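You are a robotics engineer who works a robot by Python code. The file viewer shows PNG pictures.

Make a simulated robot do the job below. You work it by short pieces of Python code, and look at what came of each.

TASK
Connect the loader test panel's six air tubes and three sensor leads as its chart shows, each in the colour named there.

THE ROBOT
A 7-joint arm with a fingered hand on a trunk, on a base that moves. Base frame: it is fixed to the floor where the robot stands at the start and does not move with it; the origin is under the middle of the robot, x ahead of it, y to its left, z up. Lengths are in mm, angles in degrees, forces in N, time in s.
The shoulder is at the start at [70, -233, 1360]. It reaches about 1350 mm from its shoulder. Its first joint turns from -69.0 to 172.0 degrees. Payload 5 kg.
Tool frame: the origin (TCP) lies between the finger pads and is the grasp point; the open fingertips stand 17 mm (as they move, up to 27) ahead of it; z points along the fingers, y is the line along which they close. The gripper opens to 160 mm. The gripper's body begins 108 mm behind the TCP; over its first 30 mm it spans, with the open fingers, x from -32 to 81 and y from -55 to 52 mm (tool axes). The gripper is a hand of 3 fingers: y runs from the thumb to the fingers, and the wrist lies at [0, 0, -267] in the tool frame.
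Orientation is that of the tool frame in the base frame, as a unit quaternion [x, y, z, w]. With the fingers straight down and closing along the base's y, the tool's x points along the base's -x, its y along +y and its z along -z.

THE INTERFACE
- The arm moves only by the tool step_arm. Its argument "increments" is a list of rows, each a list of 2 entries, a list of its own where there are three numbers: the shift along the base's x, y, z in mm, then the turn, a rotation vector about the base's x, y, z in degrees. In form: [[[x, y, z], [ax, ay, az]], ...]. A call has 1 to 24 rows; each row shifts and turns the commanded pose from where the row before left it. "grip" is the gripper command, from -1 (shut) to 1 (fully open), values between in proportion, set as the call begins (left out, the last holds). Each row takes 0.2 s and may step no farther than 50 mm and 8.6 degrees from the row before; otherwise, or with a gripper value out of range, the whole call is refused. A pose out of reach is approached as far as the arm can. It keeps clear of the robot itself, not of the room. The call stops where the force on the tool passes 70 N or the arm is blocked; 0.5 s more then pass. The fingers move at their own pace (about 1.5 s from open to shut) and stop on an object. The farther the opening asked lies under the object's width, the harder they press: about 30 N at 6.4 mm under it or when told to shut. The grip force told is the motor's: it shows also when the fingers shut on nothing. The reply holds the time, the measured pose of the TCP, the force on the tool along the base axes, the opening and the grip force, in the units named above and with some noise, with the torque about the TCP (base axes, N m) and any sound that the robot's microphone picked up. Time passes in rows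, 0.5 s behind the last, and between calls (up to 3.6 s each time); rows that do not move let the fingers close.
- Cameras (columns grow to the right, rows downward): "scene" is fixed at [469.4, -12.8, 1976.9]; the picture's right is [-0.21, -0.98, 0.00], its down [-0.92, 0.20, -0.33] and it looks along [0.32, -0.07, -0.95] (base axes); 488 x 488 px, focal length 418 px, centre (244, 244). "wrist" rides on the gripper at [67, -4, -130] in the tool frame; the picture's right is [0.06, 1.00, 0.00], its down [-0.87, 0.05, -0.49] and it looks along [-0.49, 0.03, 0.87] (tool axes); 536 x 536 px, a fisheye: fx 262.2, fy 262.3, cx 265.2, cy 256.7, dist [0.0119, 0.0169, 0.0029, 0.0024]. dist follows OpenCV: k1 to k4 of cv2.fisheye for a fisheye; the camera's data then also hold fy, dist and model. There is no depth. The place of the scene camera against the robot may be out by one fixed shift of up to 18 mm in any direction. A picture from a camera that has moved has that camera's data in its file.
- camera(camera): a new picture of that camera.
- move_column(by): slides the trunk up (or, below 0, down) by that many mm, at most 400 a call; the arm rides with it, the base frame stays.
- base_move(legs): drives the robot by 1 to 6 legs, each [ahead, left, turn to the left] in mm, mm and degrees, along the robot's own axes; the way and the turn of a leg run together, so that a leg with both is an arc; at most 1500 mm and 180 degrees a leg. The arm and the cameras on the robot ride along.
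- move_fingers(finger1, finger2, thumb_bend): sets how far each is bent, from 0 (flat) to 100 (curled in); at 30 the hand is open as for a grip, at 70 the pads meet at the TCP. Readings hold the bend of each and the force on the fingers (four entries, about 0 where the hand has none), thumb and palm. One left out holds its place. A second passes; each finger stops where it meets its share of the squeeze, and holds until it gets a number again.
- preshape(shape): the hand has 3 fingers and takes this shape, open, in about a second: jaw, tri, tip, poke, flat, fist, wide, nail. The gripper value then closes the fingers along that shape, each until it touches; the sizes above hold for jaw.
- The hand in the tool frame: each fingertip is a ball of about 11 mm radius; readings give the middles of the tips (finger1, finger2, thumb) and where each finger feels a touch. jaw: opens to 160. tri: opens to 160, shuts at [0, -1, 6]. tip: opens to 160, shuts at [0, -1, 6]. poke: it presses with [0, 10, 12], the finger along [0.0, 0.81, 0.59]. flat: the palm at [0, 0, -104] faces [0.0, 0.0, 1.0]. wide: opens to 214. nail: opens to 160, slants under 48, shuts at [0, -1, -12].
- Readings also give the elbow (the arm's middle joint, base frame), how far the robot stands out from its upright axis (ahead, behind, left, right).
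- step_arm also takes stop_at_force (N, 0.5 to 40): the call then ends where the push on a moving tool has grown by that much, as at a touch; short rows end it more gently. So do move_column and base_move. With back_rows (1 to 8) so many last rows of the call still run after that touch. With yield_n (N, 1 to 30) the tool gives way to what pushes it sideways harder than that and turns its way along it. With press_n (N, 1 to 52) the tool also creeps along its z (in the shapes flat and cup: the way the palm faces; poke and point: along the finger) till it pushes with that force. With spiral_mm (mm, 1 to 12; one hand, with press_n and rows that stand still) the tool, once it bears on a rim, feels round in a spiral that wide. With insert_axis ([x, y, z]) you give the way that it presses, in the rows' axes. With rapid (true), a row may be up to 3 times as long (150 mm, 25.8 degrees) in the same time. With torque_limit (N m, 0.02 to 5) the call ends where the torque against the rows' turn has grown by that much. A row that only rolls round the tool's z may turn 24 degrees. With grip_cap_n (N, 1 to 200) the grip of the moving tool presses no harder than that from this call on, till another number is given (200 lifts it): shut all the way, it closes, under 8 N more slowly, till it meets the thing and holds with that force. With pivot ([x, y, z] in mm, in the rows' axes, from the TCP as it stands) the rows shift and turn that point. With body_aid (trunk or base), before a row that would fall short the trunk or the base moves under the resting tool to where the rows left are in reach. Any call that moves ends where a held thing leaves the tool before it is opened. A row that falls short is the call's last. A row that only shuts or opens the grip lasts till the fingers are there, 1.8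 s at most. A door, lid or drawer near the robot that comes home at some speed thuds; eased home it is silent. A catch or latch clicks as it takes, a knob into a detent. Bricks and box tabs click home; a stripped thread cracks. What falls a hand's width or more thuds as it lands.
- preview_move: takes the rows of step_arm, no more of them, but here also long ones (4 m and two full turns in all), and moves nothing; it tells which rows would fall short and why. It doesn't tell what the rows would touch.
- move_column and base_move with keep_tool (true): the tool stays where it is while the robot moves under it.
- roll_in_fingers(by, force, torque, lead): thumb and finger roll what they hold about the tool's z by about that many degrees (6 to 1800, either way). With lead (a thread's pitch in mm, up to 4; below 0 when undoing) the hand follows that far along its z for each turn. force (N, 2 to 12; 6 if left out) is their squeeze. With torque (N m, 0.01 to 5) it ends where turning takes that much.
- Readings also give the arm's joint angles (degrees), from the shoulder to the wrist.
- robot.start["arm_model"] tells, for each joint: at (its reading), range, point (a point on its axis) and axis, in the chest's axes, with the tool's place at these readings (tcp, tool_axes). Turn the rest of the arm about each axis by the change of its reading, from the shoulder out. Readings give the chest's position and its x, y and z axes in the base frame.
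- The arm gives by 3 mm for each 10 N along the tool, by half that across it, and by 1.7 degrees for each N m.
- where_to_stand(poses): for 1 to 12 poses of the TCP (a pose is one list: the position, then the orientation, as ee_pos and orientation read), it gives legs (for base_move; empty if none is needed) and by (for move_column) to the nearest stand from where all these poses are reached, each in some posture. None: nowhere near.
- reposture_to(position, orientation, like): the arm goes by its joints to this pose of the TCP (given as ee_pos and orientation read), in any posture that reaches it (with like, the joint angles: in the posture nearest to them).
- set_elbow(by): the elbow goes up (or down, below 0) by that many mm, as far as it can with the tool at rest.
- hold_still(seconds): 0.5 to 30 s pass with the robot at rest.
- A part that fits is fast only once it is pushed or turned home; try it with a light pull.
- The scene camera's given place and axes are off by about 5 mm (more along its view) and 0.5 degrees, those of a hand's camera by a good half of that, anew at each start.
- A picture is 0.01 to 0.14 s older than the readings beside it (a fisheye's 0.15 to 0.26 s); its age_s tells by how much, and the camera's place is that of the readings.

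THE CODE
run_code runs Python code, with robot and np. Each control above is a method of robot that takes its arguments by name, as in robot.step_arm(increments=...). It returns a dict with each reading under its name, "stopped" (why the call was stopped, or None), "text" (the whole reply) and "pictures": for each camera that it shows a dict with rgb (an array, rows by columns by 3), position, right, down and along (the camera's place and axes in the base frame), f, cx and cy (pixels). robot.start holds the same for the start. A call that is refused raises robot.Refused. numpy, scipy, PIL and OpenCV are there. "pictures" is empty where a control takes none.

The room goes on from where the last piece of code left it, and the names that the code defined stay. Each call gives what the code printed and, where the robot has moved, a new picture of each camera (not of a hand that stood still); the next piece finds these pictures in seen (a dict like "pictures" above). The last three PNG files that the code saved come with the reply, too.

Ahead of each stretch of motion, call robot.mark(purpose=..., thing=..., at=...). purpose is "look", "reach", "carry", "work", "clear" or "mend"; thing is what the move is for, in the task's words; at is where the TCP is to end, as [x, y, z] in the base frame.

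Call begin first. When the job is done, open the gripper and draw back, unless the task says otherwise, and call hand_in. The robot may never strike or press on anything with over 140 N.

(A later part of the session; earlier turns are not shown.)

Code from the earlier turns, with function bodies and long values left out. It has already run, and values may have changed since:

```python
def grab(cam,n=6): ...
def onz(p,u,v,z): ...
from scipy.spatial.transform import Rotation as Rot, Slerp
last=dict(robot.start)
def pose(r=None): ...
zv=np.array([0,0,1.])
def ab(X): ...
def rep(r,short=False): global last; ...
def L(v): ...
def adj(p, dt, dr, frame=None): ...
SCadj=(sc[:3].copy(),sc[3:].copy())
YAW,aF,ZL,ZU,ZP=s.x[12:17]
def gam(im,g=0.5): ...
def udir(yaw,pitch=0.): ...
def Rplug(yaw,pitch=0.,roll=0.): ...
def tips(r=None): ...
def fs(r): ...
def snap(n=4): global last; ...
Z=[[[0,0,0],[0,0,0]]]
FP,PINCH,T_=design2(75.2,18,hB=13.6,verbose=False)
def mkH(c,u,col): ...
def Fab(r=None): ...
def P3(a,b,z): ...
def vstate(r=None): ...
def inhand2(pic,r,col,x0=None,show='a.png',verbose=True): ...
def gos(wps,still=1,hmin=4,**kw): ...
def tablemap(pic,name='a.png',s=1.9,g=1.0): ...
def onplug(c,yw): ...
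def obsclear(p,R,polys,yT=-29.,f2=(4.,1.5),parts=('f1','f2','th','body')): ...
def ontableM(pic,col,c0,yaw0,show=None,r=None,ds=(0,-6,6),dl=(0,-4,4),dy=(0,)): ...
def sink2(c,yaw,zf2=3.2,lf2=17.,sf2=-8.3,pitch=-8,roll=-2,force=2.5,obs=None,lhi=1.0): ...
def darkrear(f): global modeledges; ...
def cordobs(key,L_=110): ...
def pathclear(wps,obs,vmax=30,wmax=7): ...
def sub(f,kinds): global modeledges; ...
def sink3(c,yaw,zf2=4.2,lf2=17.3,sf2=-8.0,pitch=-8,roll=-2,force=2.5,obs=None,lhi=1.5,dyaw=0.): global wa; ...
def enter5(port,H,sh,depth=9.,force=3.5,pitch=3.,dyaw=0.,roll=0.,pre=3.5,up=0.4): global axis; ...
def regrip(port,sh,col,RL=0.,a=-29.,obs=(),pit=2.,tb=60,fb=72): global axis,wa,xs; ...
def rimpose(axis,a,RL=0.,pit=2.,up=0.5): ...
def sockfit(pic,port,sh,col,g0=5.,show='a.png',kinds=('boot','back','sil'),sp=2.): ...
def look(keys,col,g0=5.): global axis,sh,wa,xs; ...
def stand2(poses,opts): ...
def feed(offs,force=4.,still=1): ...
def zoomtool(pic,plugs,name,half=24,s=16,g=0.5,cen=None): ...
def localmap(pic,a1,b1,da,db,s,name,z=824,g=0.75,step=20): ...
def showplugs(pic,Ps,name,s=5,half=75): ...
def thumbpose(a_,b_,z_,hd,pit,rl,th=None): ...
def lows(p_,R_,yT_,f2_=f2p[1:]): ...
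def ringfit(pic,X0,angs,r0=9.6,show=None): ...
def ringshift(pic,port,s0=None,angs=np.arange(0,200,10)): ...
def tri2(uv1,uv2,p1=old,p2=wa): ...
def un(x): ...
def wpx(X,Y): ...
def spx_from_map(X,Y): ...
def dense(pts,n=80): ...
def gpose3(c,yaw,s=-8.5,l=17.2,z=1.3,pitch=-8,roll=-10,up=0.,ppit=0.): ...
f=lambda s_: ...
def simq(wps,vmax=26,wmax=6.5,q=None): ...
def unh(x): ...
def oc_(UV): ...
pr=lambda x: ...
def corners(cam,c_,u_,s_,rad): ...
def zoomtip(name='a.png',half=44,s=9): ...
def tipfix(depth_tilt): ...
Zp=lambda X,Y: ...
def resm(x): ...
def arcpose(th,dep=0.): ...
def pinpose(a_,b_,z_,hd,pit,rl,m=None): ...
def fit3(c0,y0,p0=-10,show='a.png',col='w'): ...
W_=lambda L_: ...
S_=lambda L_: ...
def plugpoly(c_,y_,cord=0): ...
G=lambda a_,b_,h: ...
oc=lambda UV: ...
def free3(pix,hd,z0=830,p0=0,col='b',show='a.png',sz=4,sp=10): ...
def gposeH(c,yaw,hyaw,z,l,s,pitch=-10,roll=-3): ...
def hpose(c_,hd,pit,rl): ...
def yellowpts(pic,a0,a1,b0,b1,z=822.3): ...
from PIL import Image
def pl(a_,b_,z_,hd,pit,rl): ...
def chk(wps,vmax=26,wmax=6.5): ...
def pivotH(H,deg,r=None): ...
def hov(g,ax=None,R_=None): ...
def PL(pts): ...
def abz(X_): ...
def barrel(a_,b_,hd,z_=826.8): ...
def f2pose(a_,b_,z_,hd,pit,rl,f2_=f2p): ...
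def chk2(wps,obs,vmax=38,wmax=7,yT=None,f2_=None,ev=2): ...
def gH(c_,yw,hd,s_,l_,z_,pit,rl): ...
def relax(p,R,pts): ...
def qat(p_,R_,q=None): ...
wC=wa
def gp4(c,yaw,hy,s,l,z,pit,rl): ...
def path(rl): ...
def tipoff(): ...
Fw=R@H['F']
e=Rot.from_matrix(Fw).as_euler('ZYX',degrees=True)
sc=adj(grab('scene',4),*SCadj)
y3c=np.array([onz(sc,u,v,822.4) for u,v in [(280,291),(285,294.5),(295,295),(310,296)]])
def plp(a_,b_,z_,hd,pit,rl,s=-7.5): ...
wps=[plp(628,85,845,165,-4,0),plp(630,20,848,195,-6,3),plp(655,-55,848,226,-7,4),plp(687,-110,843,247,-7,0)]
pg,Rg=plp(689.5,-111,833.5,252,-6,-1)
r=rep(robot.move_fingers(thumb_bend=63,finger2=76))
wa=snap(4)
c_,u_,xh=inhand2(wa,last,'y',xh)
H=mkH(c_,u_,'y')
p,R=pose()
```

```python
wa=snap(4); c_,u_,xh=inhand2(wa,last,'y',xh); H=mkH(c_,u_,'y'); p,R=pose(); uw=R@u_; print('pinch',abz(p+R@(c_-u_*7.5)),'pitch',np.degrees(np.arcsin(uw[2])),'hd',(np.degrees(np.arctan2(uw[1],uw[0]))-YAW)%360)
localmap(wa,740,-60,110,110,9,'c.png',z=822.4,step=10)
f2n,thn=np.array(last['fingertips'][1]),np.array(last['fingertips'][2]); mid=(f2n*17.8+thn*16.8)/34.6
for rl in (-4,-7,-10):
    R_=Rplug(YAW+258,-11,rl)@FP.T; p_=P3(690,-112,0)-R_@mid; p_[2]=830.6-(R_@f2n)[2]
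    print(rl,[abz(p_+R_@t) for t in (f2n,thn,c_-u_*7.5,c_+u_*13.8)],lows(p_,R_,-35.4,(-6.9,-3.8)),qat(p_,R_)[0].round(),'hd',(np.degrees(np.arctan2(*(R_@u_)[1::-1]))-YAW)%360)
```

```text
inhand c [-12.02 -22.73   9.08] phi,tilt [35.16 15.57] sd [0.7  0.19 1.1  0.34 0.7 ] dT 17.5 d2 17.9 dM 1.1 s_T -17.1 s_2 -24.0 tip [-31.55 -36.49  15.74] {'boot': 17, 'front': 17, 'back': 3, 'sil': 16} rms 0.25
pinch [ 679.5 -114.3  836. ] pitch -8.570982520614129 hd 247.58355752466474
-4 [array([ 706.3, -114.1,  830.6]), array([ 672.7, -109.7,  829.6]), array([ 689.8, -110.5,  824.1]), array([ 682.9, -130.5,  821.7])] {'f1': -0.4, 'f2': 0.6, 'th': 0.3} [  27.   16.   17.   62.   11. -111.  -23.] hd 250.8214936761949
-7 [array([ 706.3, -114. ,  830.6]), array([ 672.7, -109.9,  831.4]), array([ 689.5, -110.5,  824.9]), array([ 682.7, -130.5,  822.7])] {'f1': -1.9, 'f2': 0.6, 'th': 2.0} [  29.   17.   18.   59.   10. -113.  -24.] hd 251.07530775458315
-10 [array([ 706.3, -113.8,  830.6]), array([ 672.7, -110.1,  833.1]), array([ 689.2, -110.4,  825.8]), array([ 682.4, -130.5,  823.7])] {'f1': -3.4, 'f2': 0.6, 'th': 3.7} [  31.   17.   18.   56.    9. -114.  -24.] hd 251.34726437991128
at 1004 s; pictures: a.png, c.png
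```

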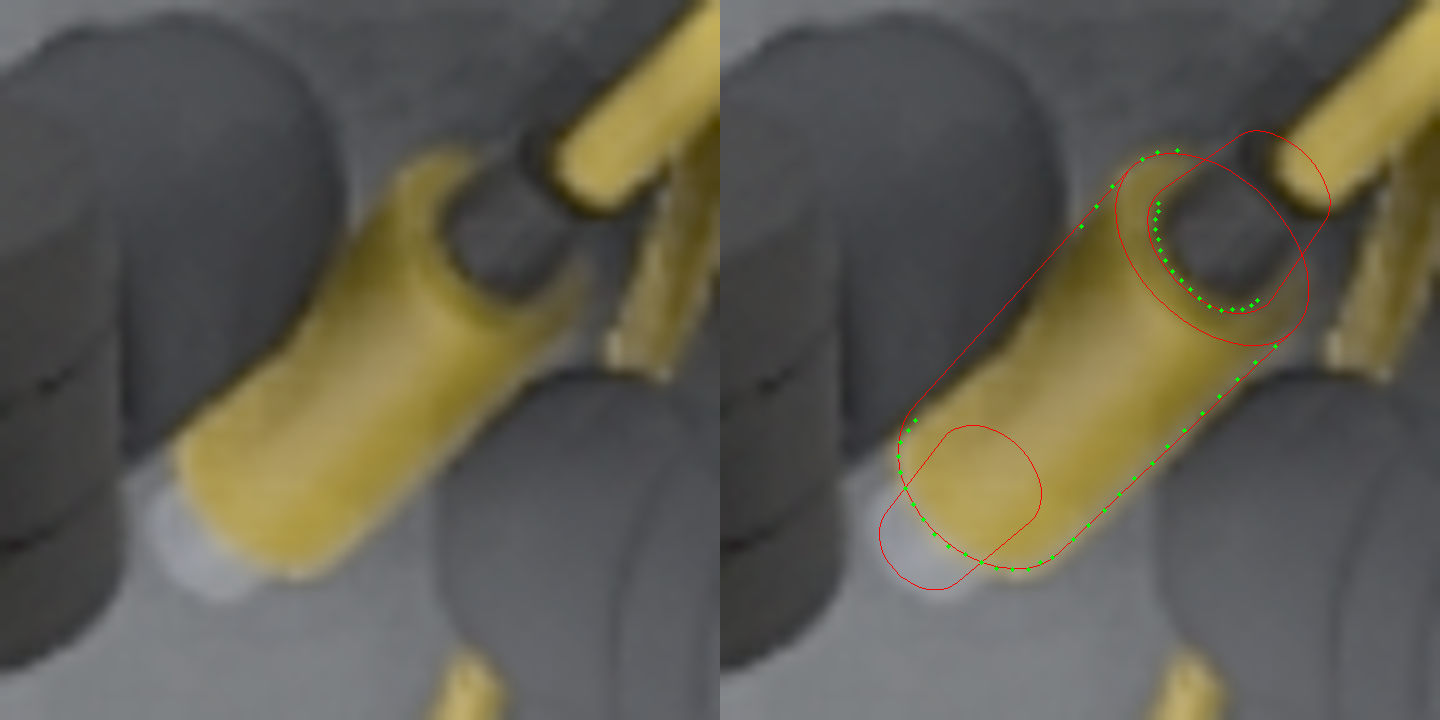

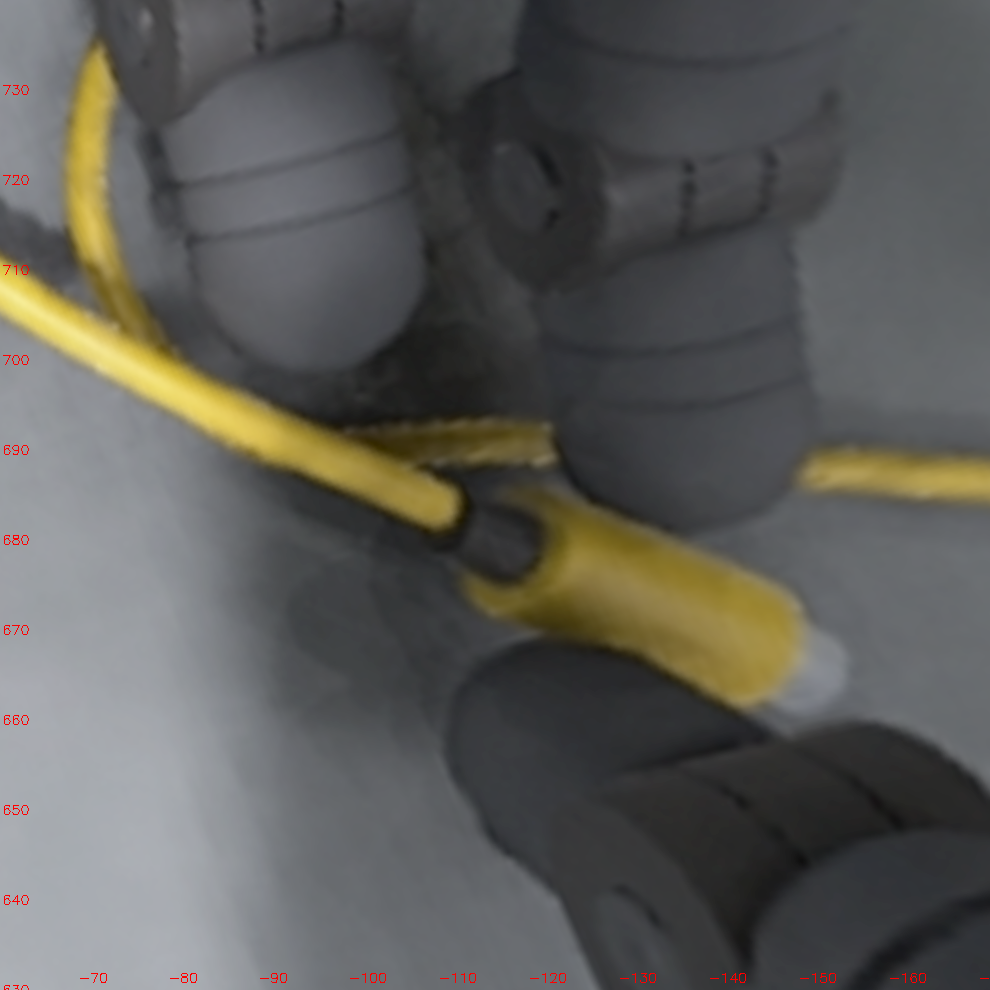

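```python
Y3=(PL([(790,-160,822.5),(772,-128,822.5),(760,-116,822.5),(748,-88,822.5),(740,-76,822.5),(724,-68,823),(708,-71,823),(697,-82,823),(690.8,-100,822.5),(690.6,-120,822.5),(687.5,-150,822.5),(683,-190,822.5)]),2.4)
for hh,pit,rl,b_ in [(258,-15,-6,-114),(258,-17,-5,-114),(262,-16,-5,-116),(262,-15,-4,-116),(252,-16,-5,-114)]:
    R_=Rplug(YAW+hh,pit,rl)@FP.T; p_=P3(690.3,b_,0)-R_@mid; p_[2]=830.6-(R_@f2n)[2]
    print(hh,pit,rl,[abz(p_+R_@t) for t in (f2n,thn,c_-u_*7.5,c_+u_*13.8)],lows(p_,R_,-35.4,(-6.9,-3.8)),[obsclear(p_,R_,[Y3],-35.4,(-6.9,-3.8),parts=(k,)) for k in ('f1','f2','th')],qat(p_,R_)[0][5].round(),'hd %.0f'%((np.degrees(np.arctan2(*(R_@u_)[1::-1]))-YAW)%360))
```

```text
258 -15 -6 [array([ 706.6, -116. ,  830.6]), array([ 673. , -111.8,  830.6]), array([ 690. , -112.1,  824.7]), array([ 683.2, -131.9,  820.9])] {'f1': 2.2, 'f2': 0.3, 'th': 1.1} [[-2.4], [2.9], [6.2]] -112.0 hd 251
258 -17 -5 [array([ 706.6, -116.1,  830.6]), array([ 673. , -111.8,  829.9]), array([ 690.2, -111.9,  824.4]), array([ 683.3, -131.6,  819.9])] {'f1': 4.4, 'f2': -0.1, 'th': 0.0} [[-0.4], [3.1], [5.9]] -111.0 hd 251
262 -16 -5 [array([ 706.7, -117. ,  830.6]), array([ 672.9, -115. ,  830. ]), array([ 690. , -114. ,  824.4]), array([ 684.5, -134.2,  820.2])] {'f1': 3.6, 'f2': 0.0, 'th': 0.3} [[-1.3], [2.9], [6.0]] -112.0 hd 255
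262 -15 -4 [array([ 706.7, -117. ,  830.6]), array([ 672.9, -114.9,  829.4]), array([ 690.1, -114.1,  824.1]), array([ 684.6, -134.3,  820.2])] {'f1': 3.2, 'f2': 0.1, 'th': -0.2} [[-1.8], [3.1], [5.8]] -111.0 hd 255
252 -16 -5 [array([ 706.3, -117.8,  830.6]), array([ 673.4, -110. ,  830. ]), array([ 690.4, -112. ,  824.4]), array([ 681.5, -130.9,  820.2])] {'f1': 3.6, 'f2': 0.0, 'th': 0.3} [[-1.2], [3.2], [5.7]] -111.0 hd 245
at 1004 s; pictures: none, as the robot has not moved
```

```python
R_=Rplug(YAW+258,-16.5,-6)@FP.T; p_=P3(690.2,-114,0)-R_@mid; p_[2]=830.6-(R_@f2n)[2]
r=gos([(p_+zv*10.5,R_)],still=0,vmax=7,wmax=4)
r=rep(robot.step_arm(increments=[[L(-zv*2.6),[0,0,0]]]*4+Z*3,stop_at_force=8)); fs(r); Fab(r); vstate()
wa=snap(4); c_,u_,xh=inhand2(wa,last,'y',xh); H=mkH(c_,u_,'y'); p,R=pose(); uw=R@u_; print('pinch',abz(p+R@(c_-u_*7.5)),'pitch',np.degrees(np.arcsin(uw[2])),[abz(t) for t in tips()])
localmap(wa,740,-60,110,110,9,'c.png',z=822.4,step=10)
```

```text
sim end q [  28.   15.   23.   63.   10. -113.  -27.] min margin 2 min clear 125 rows 5
   hand clear start 160 min 130 end 130
ee_pos [682.4, -200.6, 837.7] | contact_force [0.0, -0.8, -0.9] | moment [0.0, 0.0, 0.02] | opening 40.2 | grip_force 1.8 | joint angles [27.6, 15.1, 22.4, 64.5, 10.0, -113.9, -26.5] | elbow [243.7, -156.5, 1086.8]  
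     ['touch: [-, [-8.7, -11.1, 7.8], [-5.3, -25.2, 8.0]]', "joints allow a turn about the tool's z of: [220.0, -180.0]"]
ee_pos [683.0, -202.1, 829.6] | contact_force [-0.7, -0.2, 2.6] | moment [-0.05, -0.01, -0.02] | opening 38.6 | grip_force 1.0 | joint angles [27.7, 15.0, 22.4, 63.5, 9.9, -112.9, -26.5] | elbow [247.1, -157.4, 1083.9] | STOP stopped in row 6: the held thing left the tool; the commanded pose is now the measured one
     ['mean force: [-0.53, -0.13, 1.96]', 'touch: [-, [-8.9, -8.8, 6.4], [-7.5, -23.8, 6.6]]', "joints allow a turn about the tool's z of: [220.0, -180.0]", 'stopped in row 6: the held thing left the tool; the commanded pose is now the measured one']
   tips [[14.7, 16.0, -8.6], [-15.8, -2.6, -3.6], [0.1, -31.6, 7.7]] [72.0, 76.0, 62.0] ff [0.0, 0.6, 0.0, 0.0, 0.6, 0.0] dist 34.9
   F mean a,b,z [-0.5 -0.2  2. ] now [-0.7 -0.3  2.6]
   dist 34.9  f2 touch offset [ 6.9 -6.2 10. ] 13.6  thumb offset [-7.6  7.8 -1.1]
inhand c [-11.62 -19.03   7.51] phi,tilt [40.18  6.12] sd [0.61 0.15 0.96 0.4  0.9 ] dT 17.2 d2 18.4 dM 0.6 s_T -14.6 s_2 -22.3 tip [-30.46 -34.94  10.15] {'boot': 17, 'front': 16, 'back': 3, 'sil': 16} rms 0.35
pinch [ 693.3 -110.   825.7] pitch -0.44046505593840474 [array([718.3, -80.3, 834. ]), array([ 710.2, -115.3,  830.9]), array([ 675.6, -110.4,  830.5])]
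at 1007 s; pictures: scene, wrist, a.png, c.png
```

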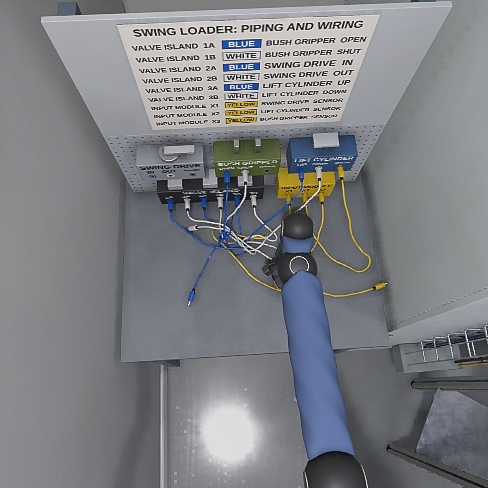

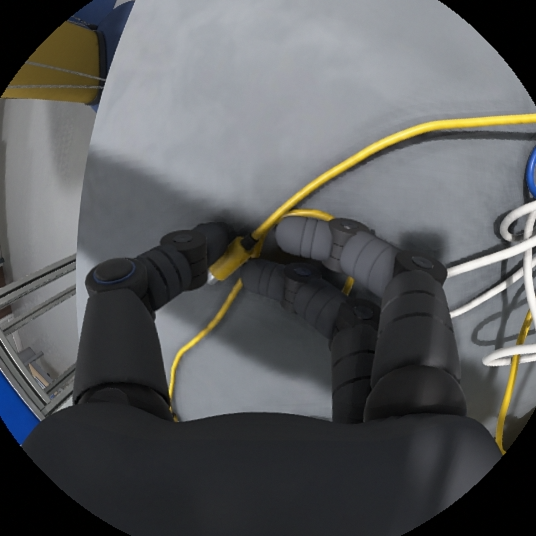

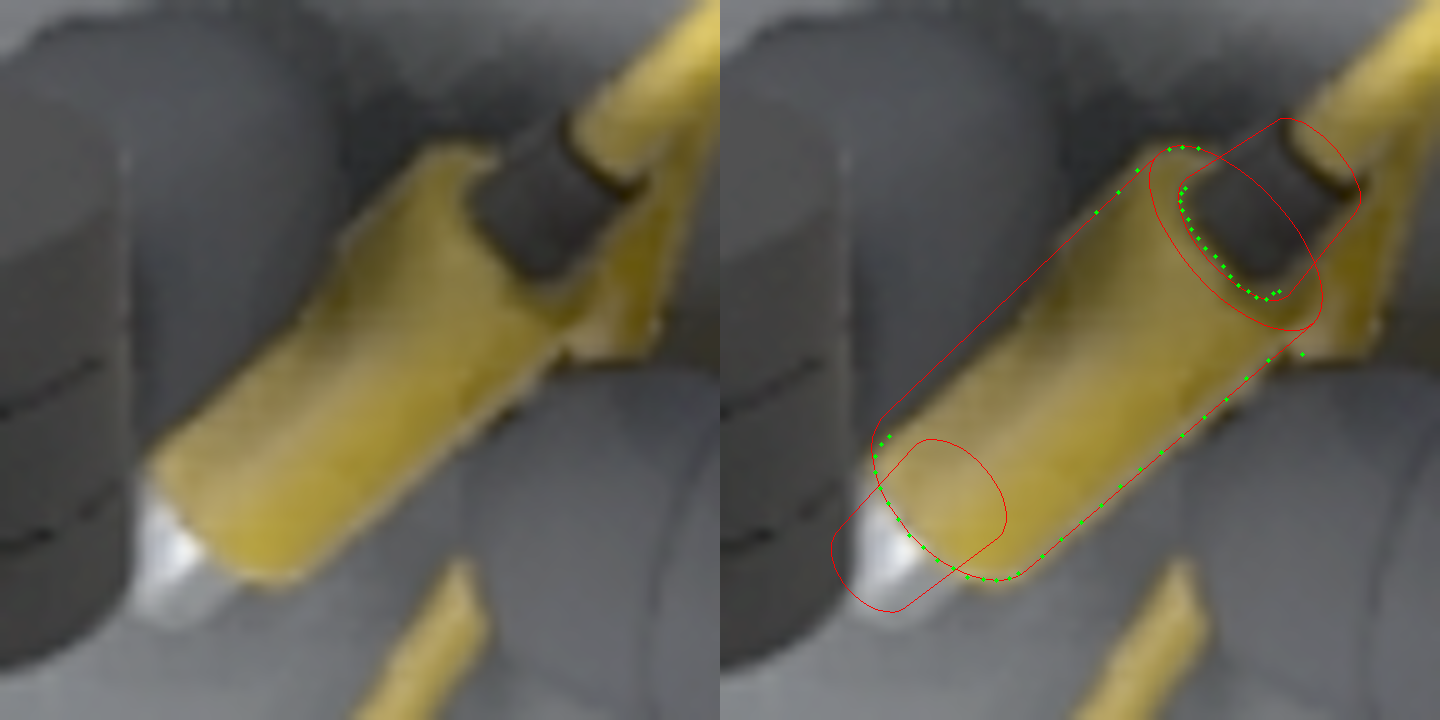

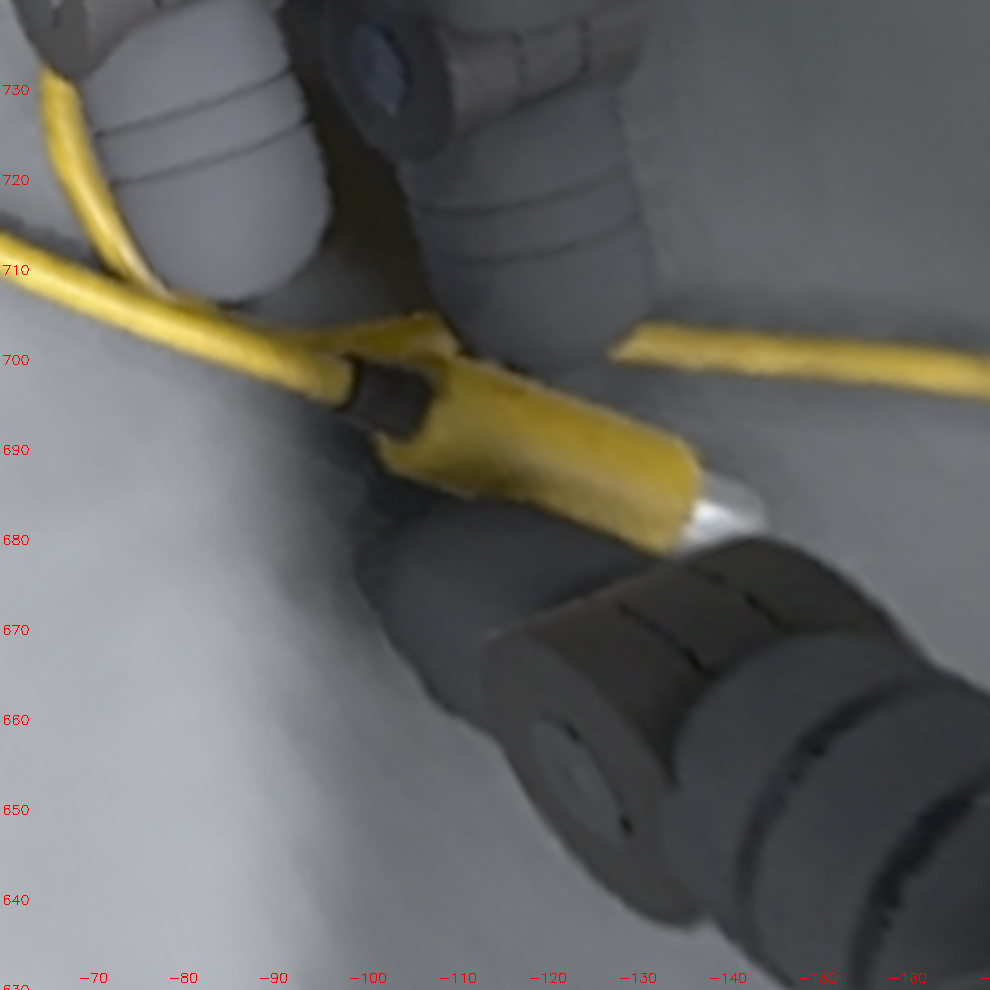

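```python
r=rep(robot.move_fingers(thumb_bend=59.3,finger2=75.0)); fs(r); Fab(r)
p,R=pose(); cw=p+R@c_; uw=R@u_; yw=np.degrees(np.arctan2(uw[1],uw[0]))
wa=snap(4); cy,yy=ontableM(wa,'y',cw,yw,show='a.png',r=last,ds=(0,-3,3),dl=(0,-2,2)); onplug(cy,yy); print(lows(*pose(),last['fingertips'][2][1],last['fingertips'][1][1:]))
localmap(wa,760,-50,150,150,6.5,'c.png',z=822.4,step=10)
```

```text
ee_pos [685.3, -201.7, 829.2] | contact_force [-0.1, 0.3, 4.0] | moment [-0.08, 0.0, 0.02] | opening 40.9 | grip_force 0.2 | joint angles [27.7, 15.1, 22.4, 63.6, 9.9, -113.0, -26.5] | elbow [247.1, -157.4, 1083.9]  
     ['mean force: [0.86, 0.28, 4.23]']
   tips [[14.7, 16.0, -8.6], [-15.0, -3.0, -3.0], [-0.1, -34.8, 5.0]] [72.0, 76.0, 59.0] ff [0.0, 0.1, 0.1, 0.1, 0.2, 0.0] dist 36.0
   F mean a,b,z [0.8 0.4 4.2] now [-0.1  0.3  4. ]
ontableM a,b 688.6 -115.6 heading -115.0 pitch -2.1 {'boot': 17, 'front': 12, 'back': 2, 'sil': 18} rms 0.19
   f2 s,l,z [-10.   18.3   4.3]  th [  2.5 -15.3   7.6]  hand yaw off 12.2
{'f1': 5.7, 'f2': 0.8, 'th': 3.3}
at 1009 s; pictures: scene, wrist, a.png, c.png
```

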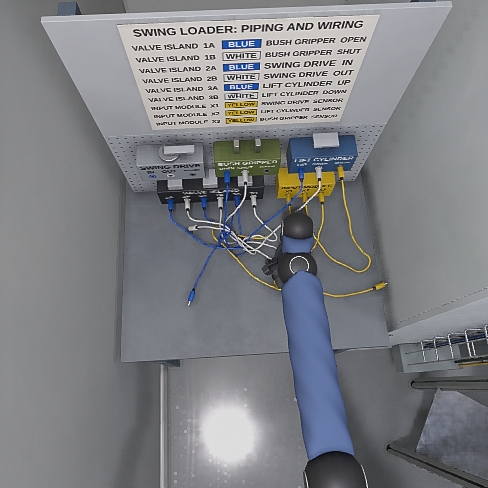

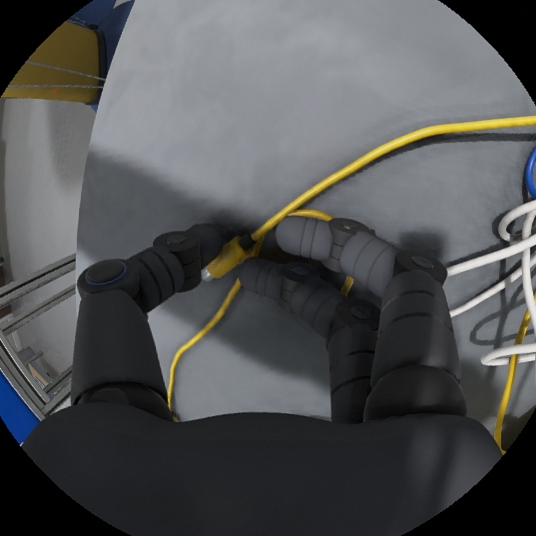

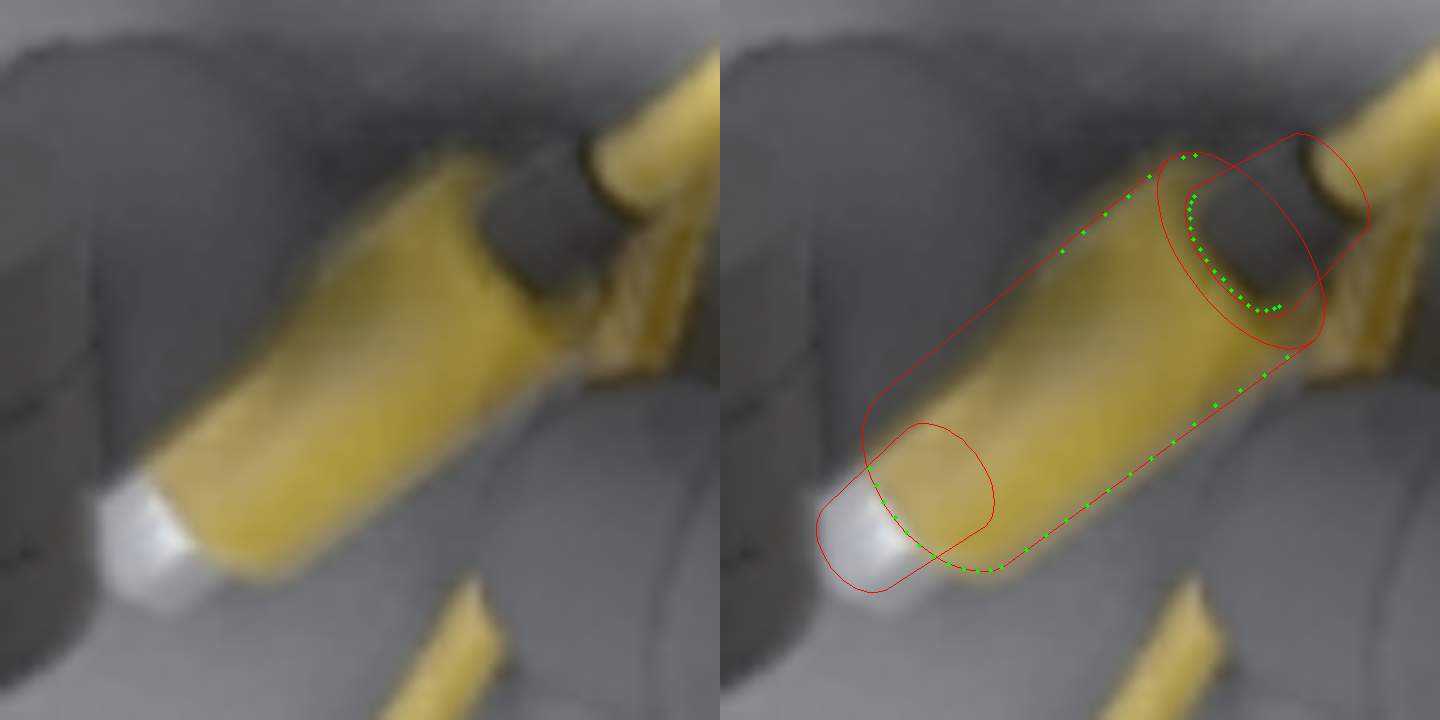

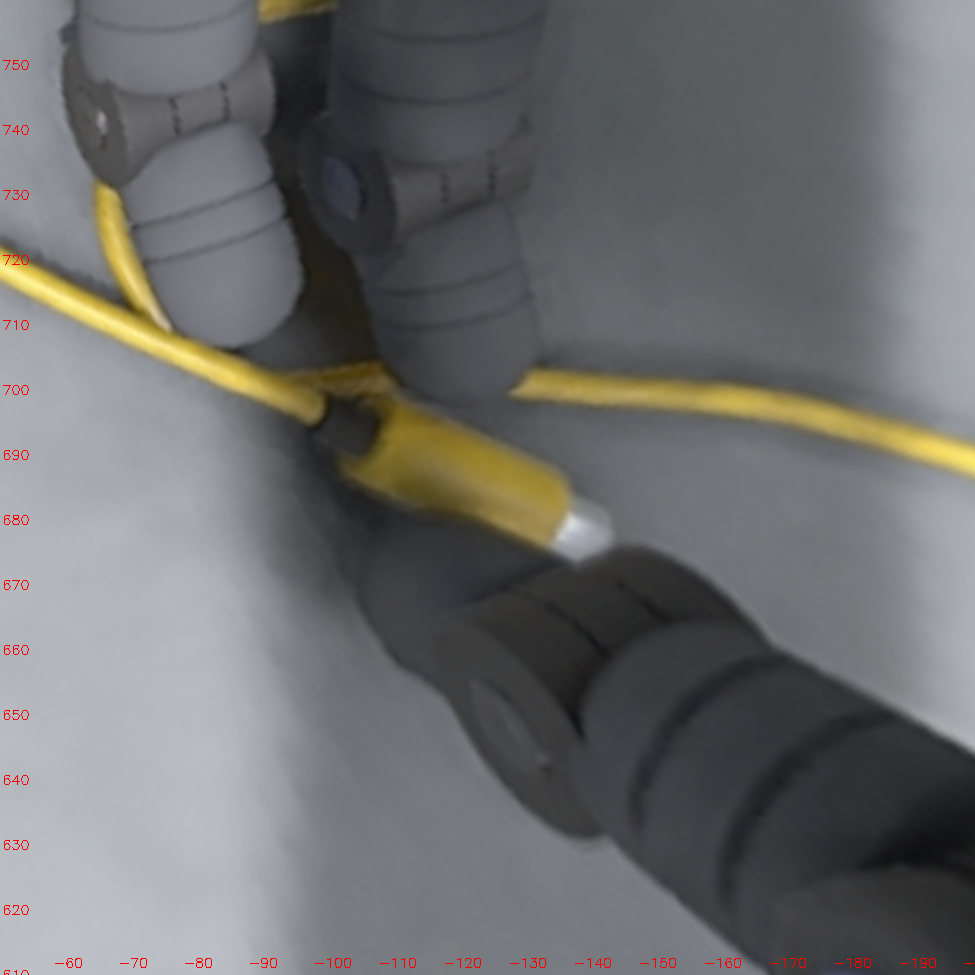

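```python
w0=gp4(cy,yy,yy+7,-9,18.3,833,-14,-4); w1=gp4(cy,yy,yy+1,-7.5,17.8,831.0,-11,-2)
print(lows(*w1,-34.8),lows(*w1,-26))
r=gos([w0,w1],still=2,vmax=6,wmax=4); fs(r); Fab(r)
wa=snap(4); cy,yy=ontableM(wa,'y',cy,yy,show='a.png',r=last,ds=(0,),dl=(0,)); onplug(cy,yy); print(lows(*pose(),last['fingertips'][2][1],last['fingertips'][1][1:]))
localmap(wa,760,-50,150,150,6.5,'c.png',z=822.4,step=10)
```

```text
{'f1': 5.1, 'f2': 1.0, 'th': 3.5} {'f1': 5.1, 'f2': 1.0, 'th': 1.1}
sim end q [  27.   16.   19.   64.   16. -111.  -17.] min margin 3 min clear 125 rows 6
   hand clear start 130 min 132 end 140
ee_pos [682.9, -204.5, 831.0] | contact_force [0.1, 1.4, 1.1] | moment [-0.09, 0.01, 0.01] | opening 40.2 | grip_force 0.1 | joint angles [26.4, 16.1, 18.3, 65.2, 15.6, -112.4, -16.4] | elbow [239.5, -170.1, 1083.1]  
     ['mean force: [0.25, 0.72, 1.28]', "joints allow a turn about the tool's z of: [210.0, -200.0]"]
   tips [[14.7, 16.0, -8.6], [-15.4, -1.3, -2.1], [-0.1, -34.8, 5.0]] [72.0, 75.0, 59.0] ff [0.0, 0.1, 0.1, 0.0, 0.1, 0.0] dist 37.5
   F mean a,b,z [0.1 0.7 1.3] now [-0.1  1.4  1.1]
ontableM a,b 687.7 -116.7 heading -119.3 pitch -2.4 {'boot': 17, 'front': 17, 'back': 2, 'sil': 23} rms 0.25
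   f2 s,l,z [-9.7 18.3  5.9]  th [ -1.6 -18.2   8.8]  hand yaw off 5.2
{'f1': 5.7, 'f2': 2.9, 'th': 4.8}
at 1010 s; pictures: scene, wrist, a.png, c.png
```

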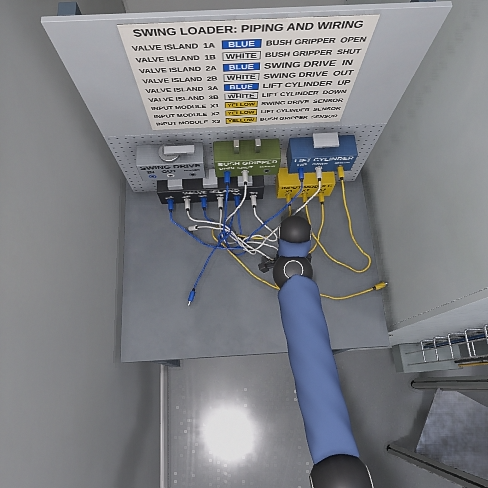

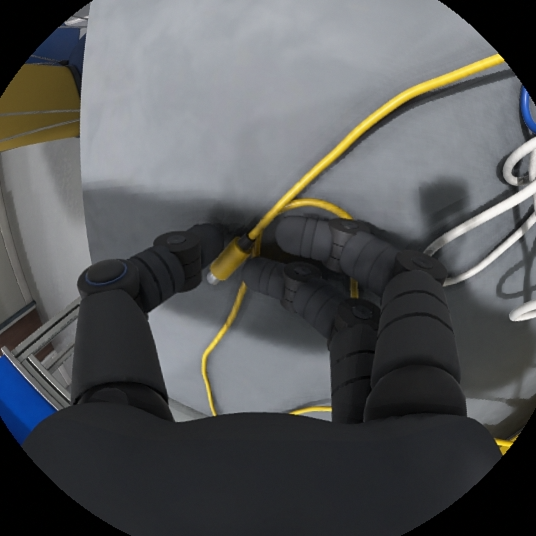

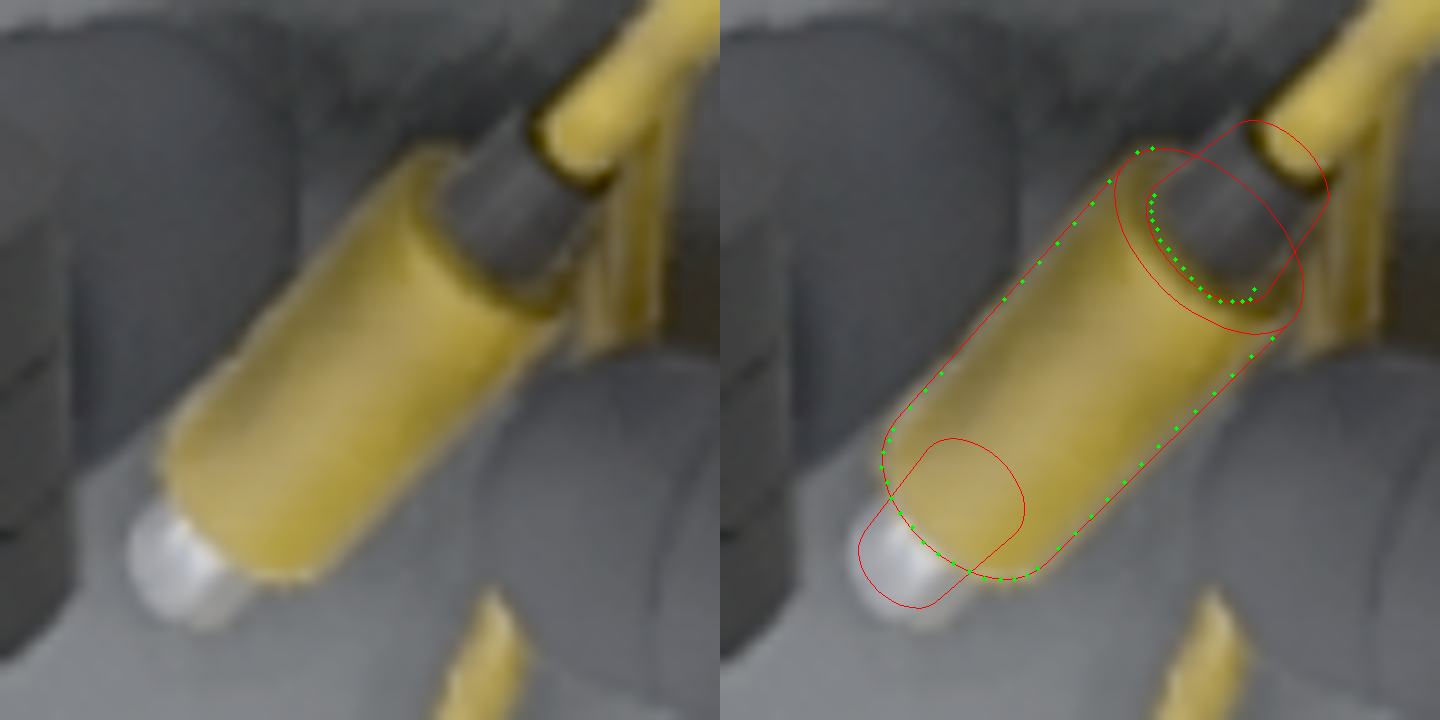

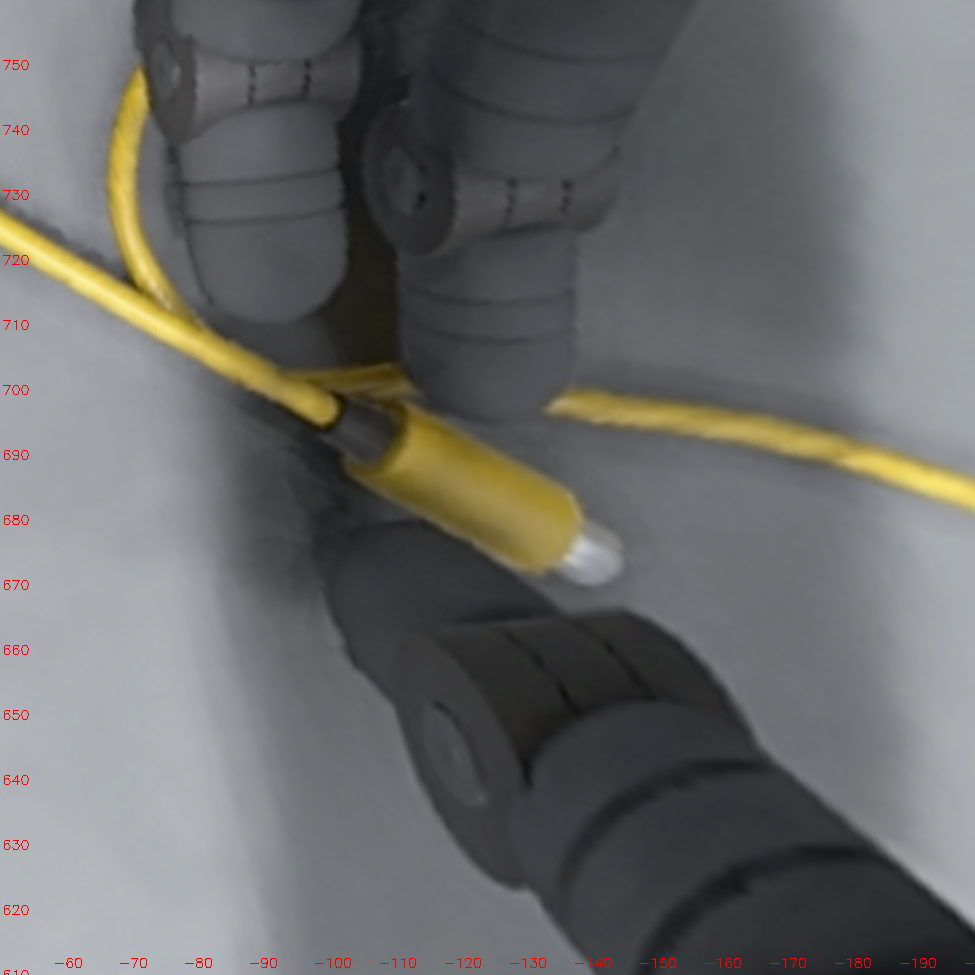

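```python
p,R=pose(); f2w=p+R@np.array(last['fingertips'][1])
R_=Rot.from_euler('z',-3,degrees=True).as_matrix()@Rot.from_rotvec(udir(yy,-11)*np.radians(3)).as_matrix()@R; p_=f2w-zv*0.6+udir(yy)*1.5-R_@np.array(last['fingertips'][1])
r=rep(robot.step_arm(increments=[[L(p_-p),L(Rot.from_matrix(R_@R.T).as_rotvec(degrees=True))]]+Z))
r=rep(robot.move_fingers(thumb_bend=62.7,finger2=75.8)); fs(r); Fab(r); vstate()
wa=snap(3); c_,u_,xh=inhand2(wa,last,'y',xh)
```

```text
ee_pos [683.1, -205.0, 830.2] | contact_force [0.5, 0.0, 1.8] | moment [0.0, 0.01, 0.04] | opening 40.2 | grip_force 0.0 | joint angles [25.1, 16.0, 17.5, 67.4, 17.5, -111.0, -13.6] | elbow [227.2, -171.0, 1073.1]  
     ["joints allow a turn about the tool's z of: [210.0, -210.0]"]
ee_pos [682.3, -203.8, 831.0] | contact_force [-2.8, 1.1, 6.6] | moment [-0.09, 0.01, -0.02] | opening 32.6 | grip_force 3.8 | joint angles [25.1, 16.1, 17.4, 67.4, 17.5, -111.1, -13.6] | elbow [229.6, -174.3, 1074.7]  
     ['mean force: [-0.68, 0.77, 3.6]', 'touch: [-, [-9.7, -6.6, 6.7], [-5.0, -16.8, 6.4]]']
   tips [[14.7, 16.0, -8.6], [-14.4, -0.1, -1.1], [-1.2, -26.7, 4.6]] [72.0, 75.0, 62.0] ff [0.1, 2.9, 0.1, 0.0, 4.4, 0.1] dist 30.2
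   F mean a,b,z [-0.8  0.7  3.6] now [-2.9  0.7  6.6]
   dist 30.2  f2 touch offset [ 4.7 -6.5  7.8] 11.2  thumb offset [-3.8  9.9  1.8]
inhand c [-14.89 -16.88   9.31] phi,tilt [31.05  8.91] sd [0.73 0.17 1.12 0.46 0.86] dT 15.9 d2 16.7 dM 1.4 s_T -21.1 s_2 -24.4 tip [-35.88 -29.52  13.15] {'boot': 17, 'front': 17, 'back': 3, 'sil': 8} rms 0.34
at 1012 s; pictures: scene, wrist, a.png
```

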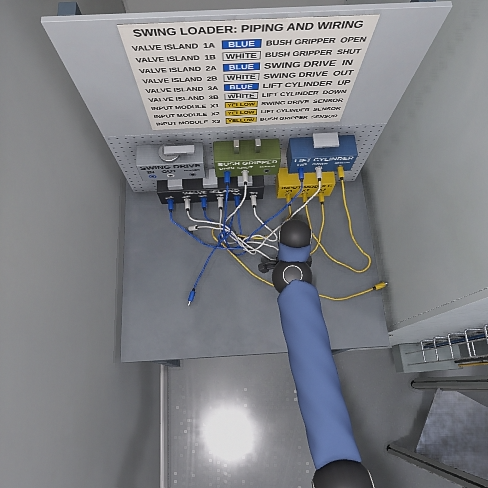

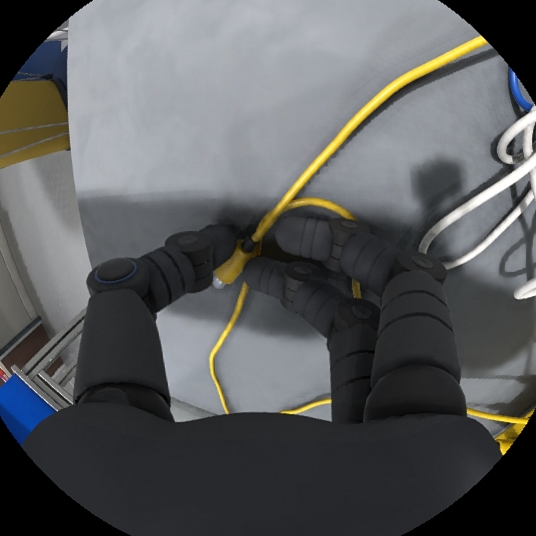

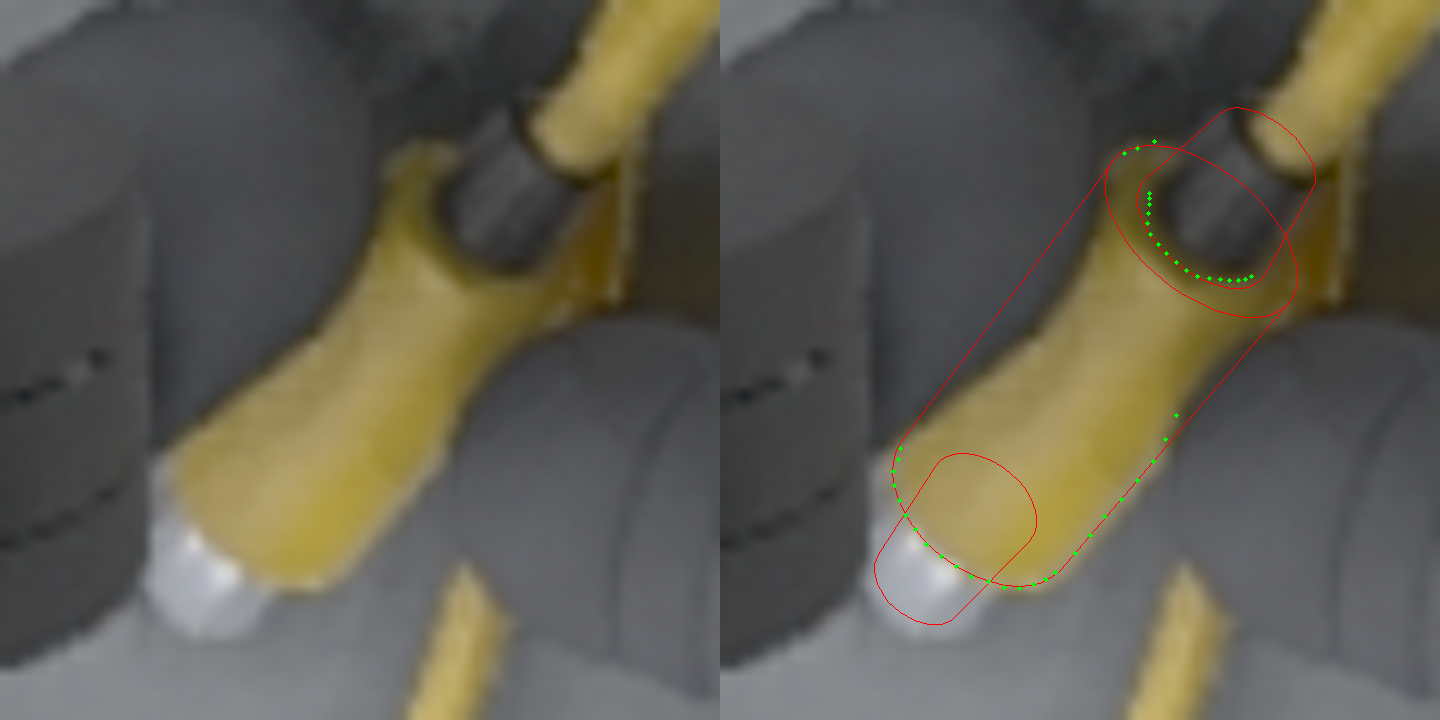

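```python
r=rep(robot.step_arm(increments=[[L(zv*3),[0,0,0]],[L(zv*5),[0,0,0]],[L(zv*7),[0,0,0]]]+Z*3)); fs(r); Fab(r); vstate()
wa=snap(4); c_,u_,xh=inhand2(wa,last,'y',xh); H=mkH(c_,u_,'y'); p,R=pose(); uw=R@u_; print('pinch',abz(p+R@(c_-u_*8.5)),'pitch',np.degrees(np.arcsin(uw[2])),'hd',(np.degrees(np.arctan2(uw[1],uw[0]))-YAW)%360)
wD=wa
localmap(wa,780,-50,150,200,5,'c.png',z=822.4,step=10)
Image.fromarray(gam(wa['rgb'],0.8)).resize((1072,1072),Image.LANCZOS).save('b.png')
```

```text
ee_pos [682.5, -204.5, 839.6] | contact_force [0.9, 0.1, 0.5] | moment [0.03, 0.01, -0.02] | opening 34.2 | grip_force 0.0 | joint angles [25.0, 16.2, 17.3, 68.6, 17.5, -112.1, -13.4] | elbow [223.9, -172.4, 1075.2] | STOP stopped in row 4: the held thing left the tool; the commanded pose is now the measured one
     ["joints allow a turn about the tool's z of: [210.0, -210.0]", 'stopped in row 4: the held thing left the tool; the commanded pose is now the measured one']
   tips [[14.7, 16.0, -8.6], [-14.4, -0.1, -1.1], [0.8, -28.1, 4.5]] [72.0, 75.0, 62.0] ff [0.1, 0.0, 0.1, 0.1, 0.0, 0.0] dist 32.3
   F mean a,b,z [0.9 0.2 0.5] now [0.9 0.2 0.5]
   no touch on finger2
Traceback (most recent call last):
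  File "code625", line 2, in <module>
    wa=snap(4); c_,u_,xh=inhand2(wa,last,'y',xh); H=mkH(c_,u_,'y'); p,R=pose(); uw=R@u_; print('pinch',abz(p+R@(c_-u_*8.5)),'pitch',np.degrees(np.arcsin(uw[2])),'hd',(np.degrees(np.arctan2(uw[1],uw[0]))-YAW)%360)
                         ~~~~~~~^^^^^^^^^^^^^^^^
  File "code135", line 3, in inhand2
    t=r['touch']; tm=(np.array(t[1],float)+np.array(t[2],float))/2
      ~^^^^^^^^^
KeyError: 'touch'
at 1013 s; pictures: scene, wrist
```

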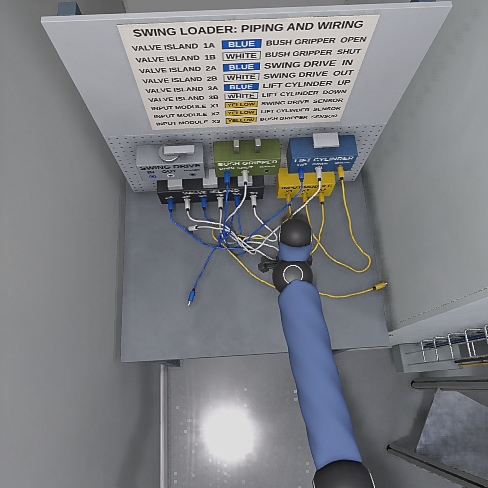

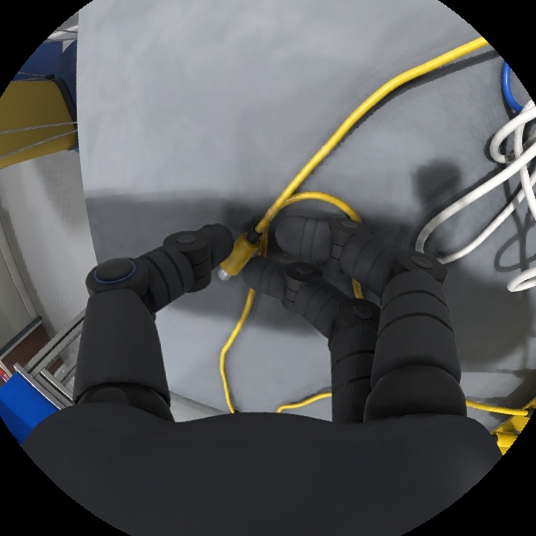

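```python
wa=snap(4); cy,yy=ontableM(wa,'y',cy,yy,show='a.png',r=last,ds=(0,-3,3),dl=(0,-2,2)); onplug(cy,yy); print(lows(*pose(),last['fingertips'][2][1],last['fingertips'][1][1:]))
wD=wa; localmap(wa,780,-50,150,200,5,'c.png',z=822.4,step=10)
p,R=pose(); e=Rot.from_matrix(R@FP).as_euler('ZYX',degrees=True); print('hand hd',(e[0]-1-YAW)%360,'pit',-e[1],'roll',e[2])
```

```text
ontableM a,b 688.3 -116.2 heading -117.9 pitch -0.8 {'boot': 17, 'front': 16, 'back': 2, 'sil': 17} rms 0.18
   f2 s,l,z [-7.9 16.1 13.7]  th [ -5.9 -16.1  14.8]  hand yaw off 0.8
{'f1': 15.1, 'f2': 10.4, 'th': 10.3}
hand hd 242.86768656704982 pit -10.55340490021265 roll 0.6192159322346351
at 1013 s; pictures: a.png, c.png
```

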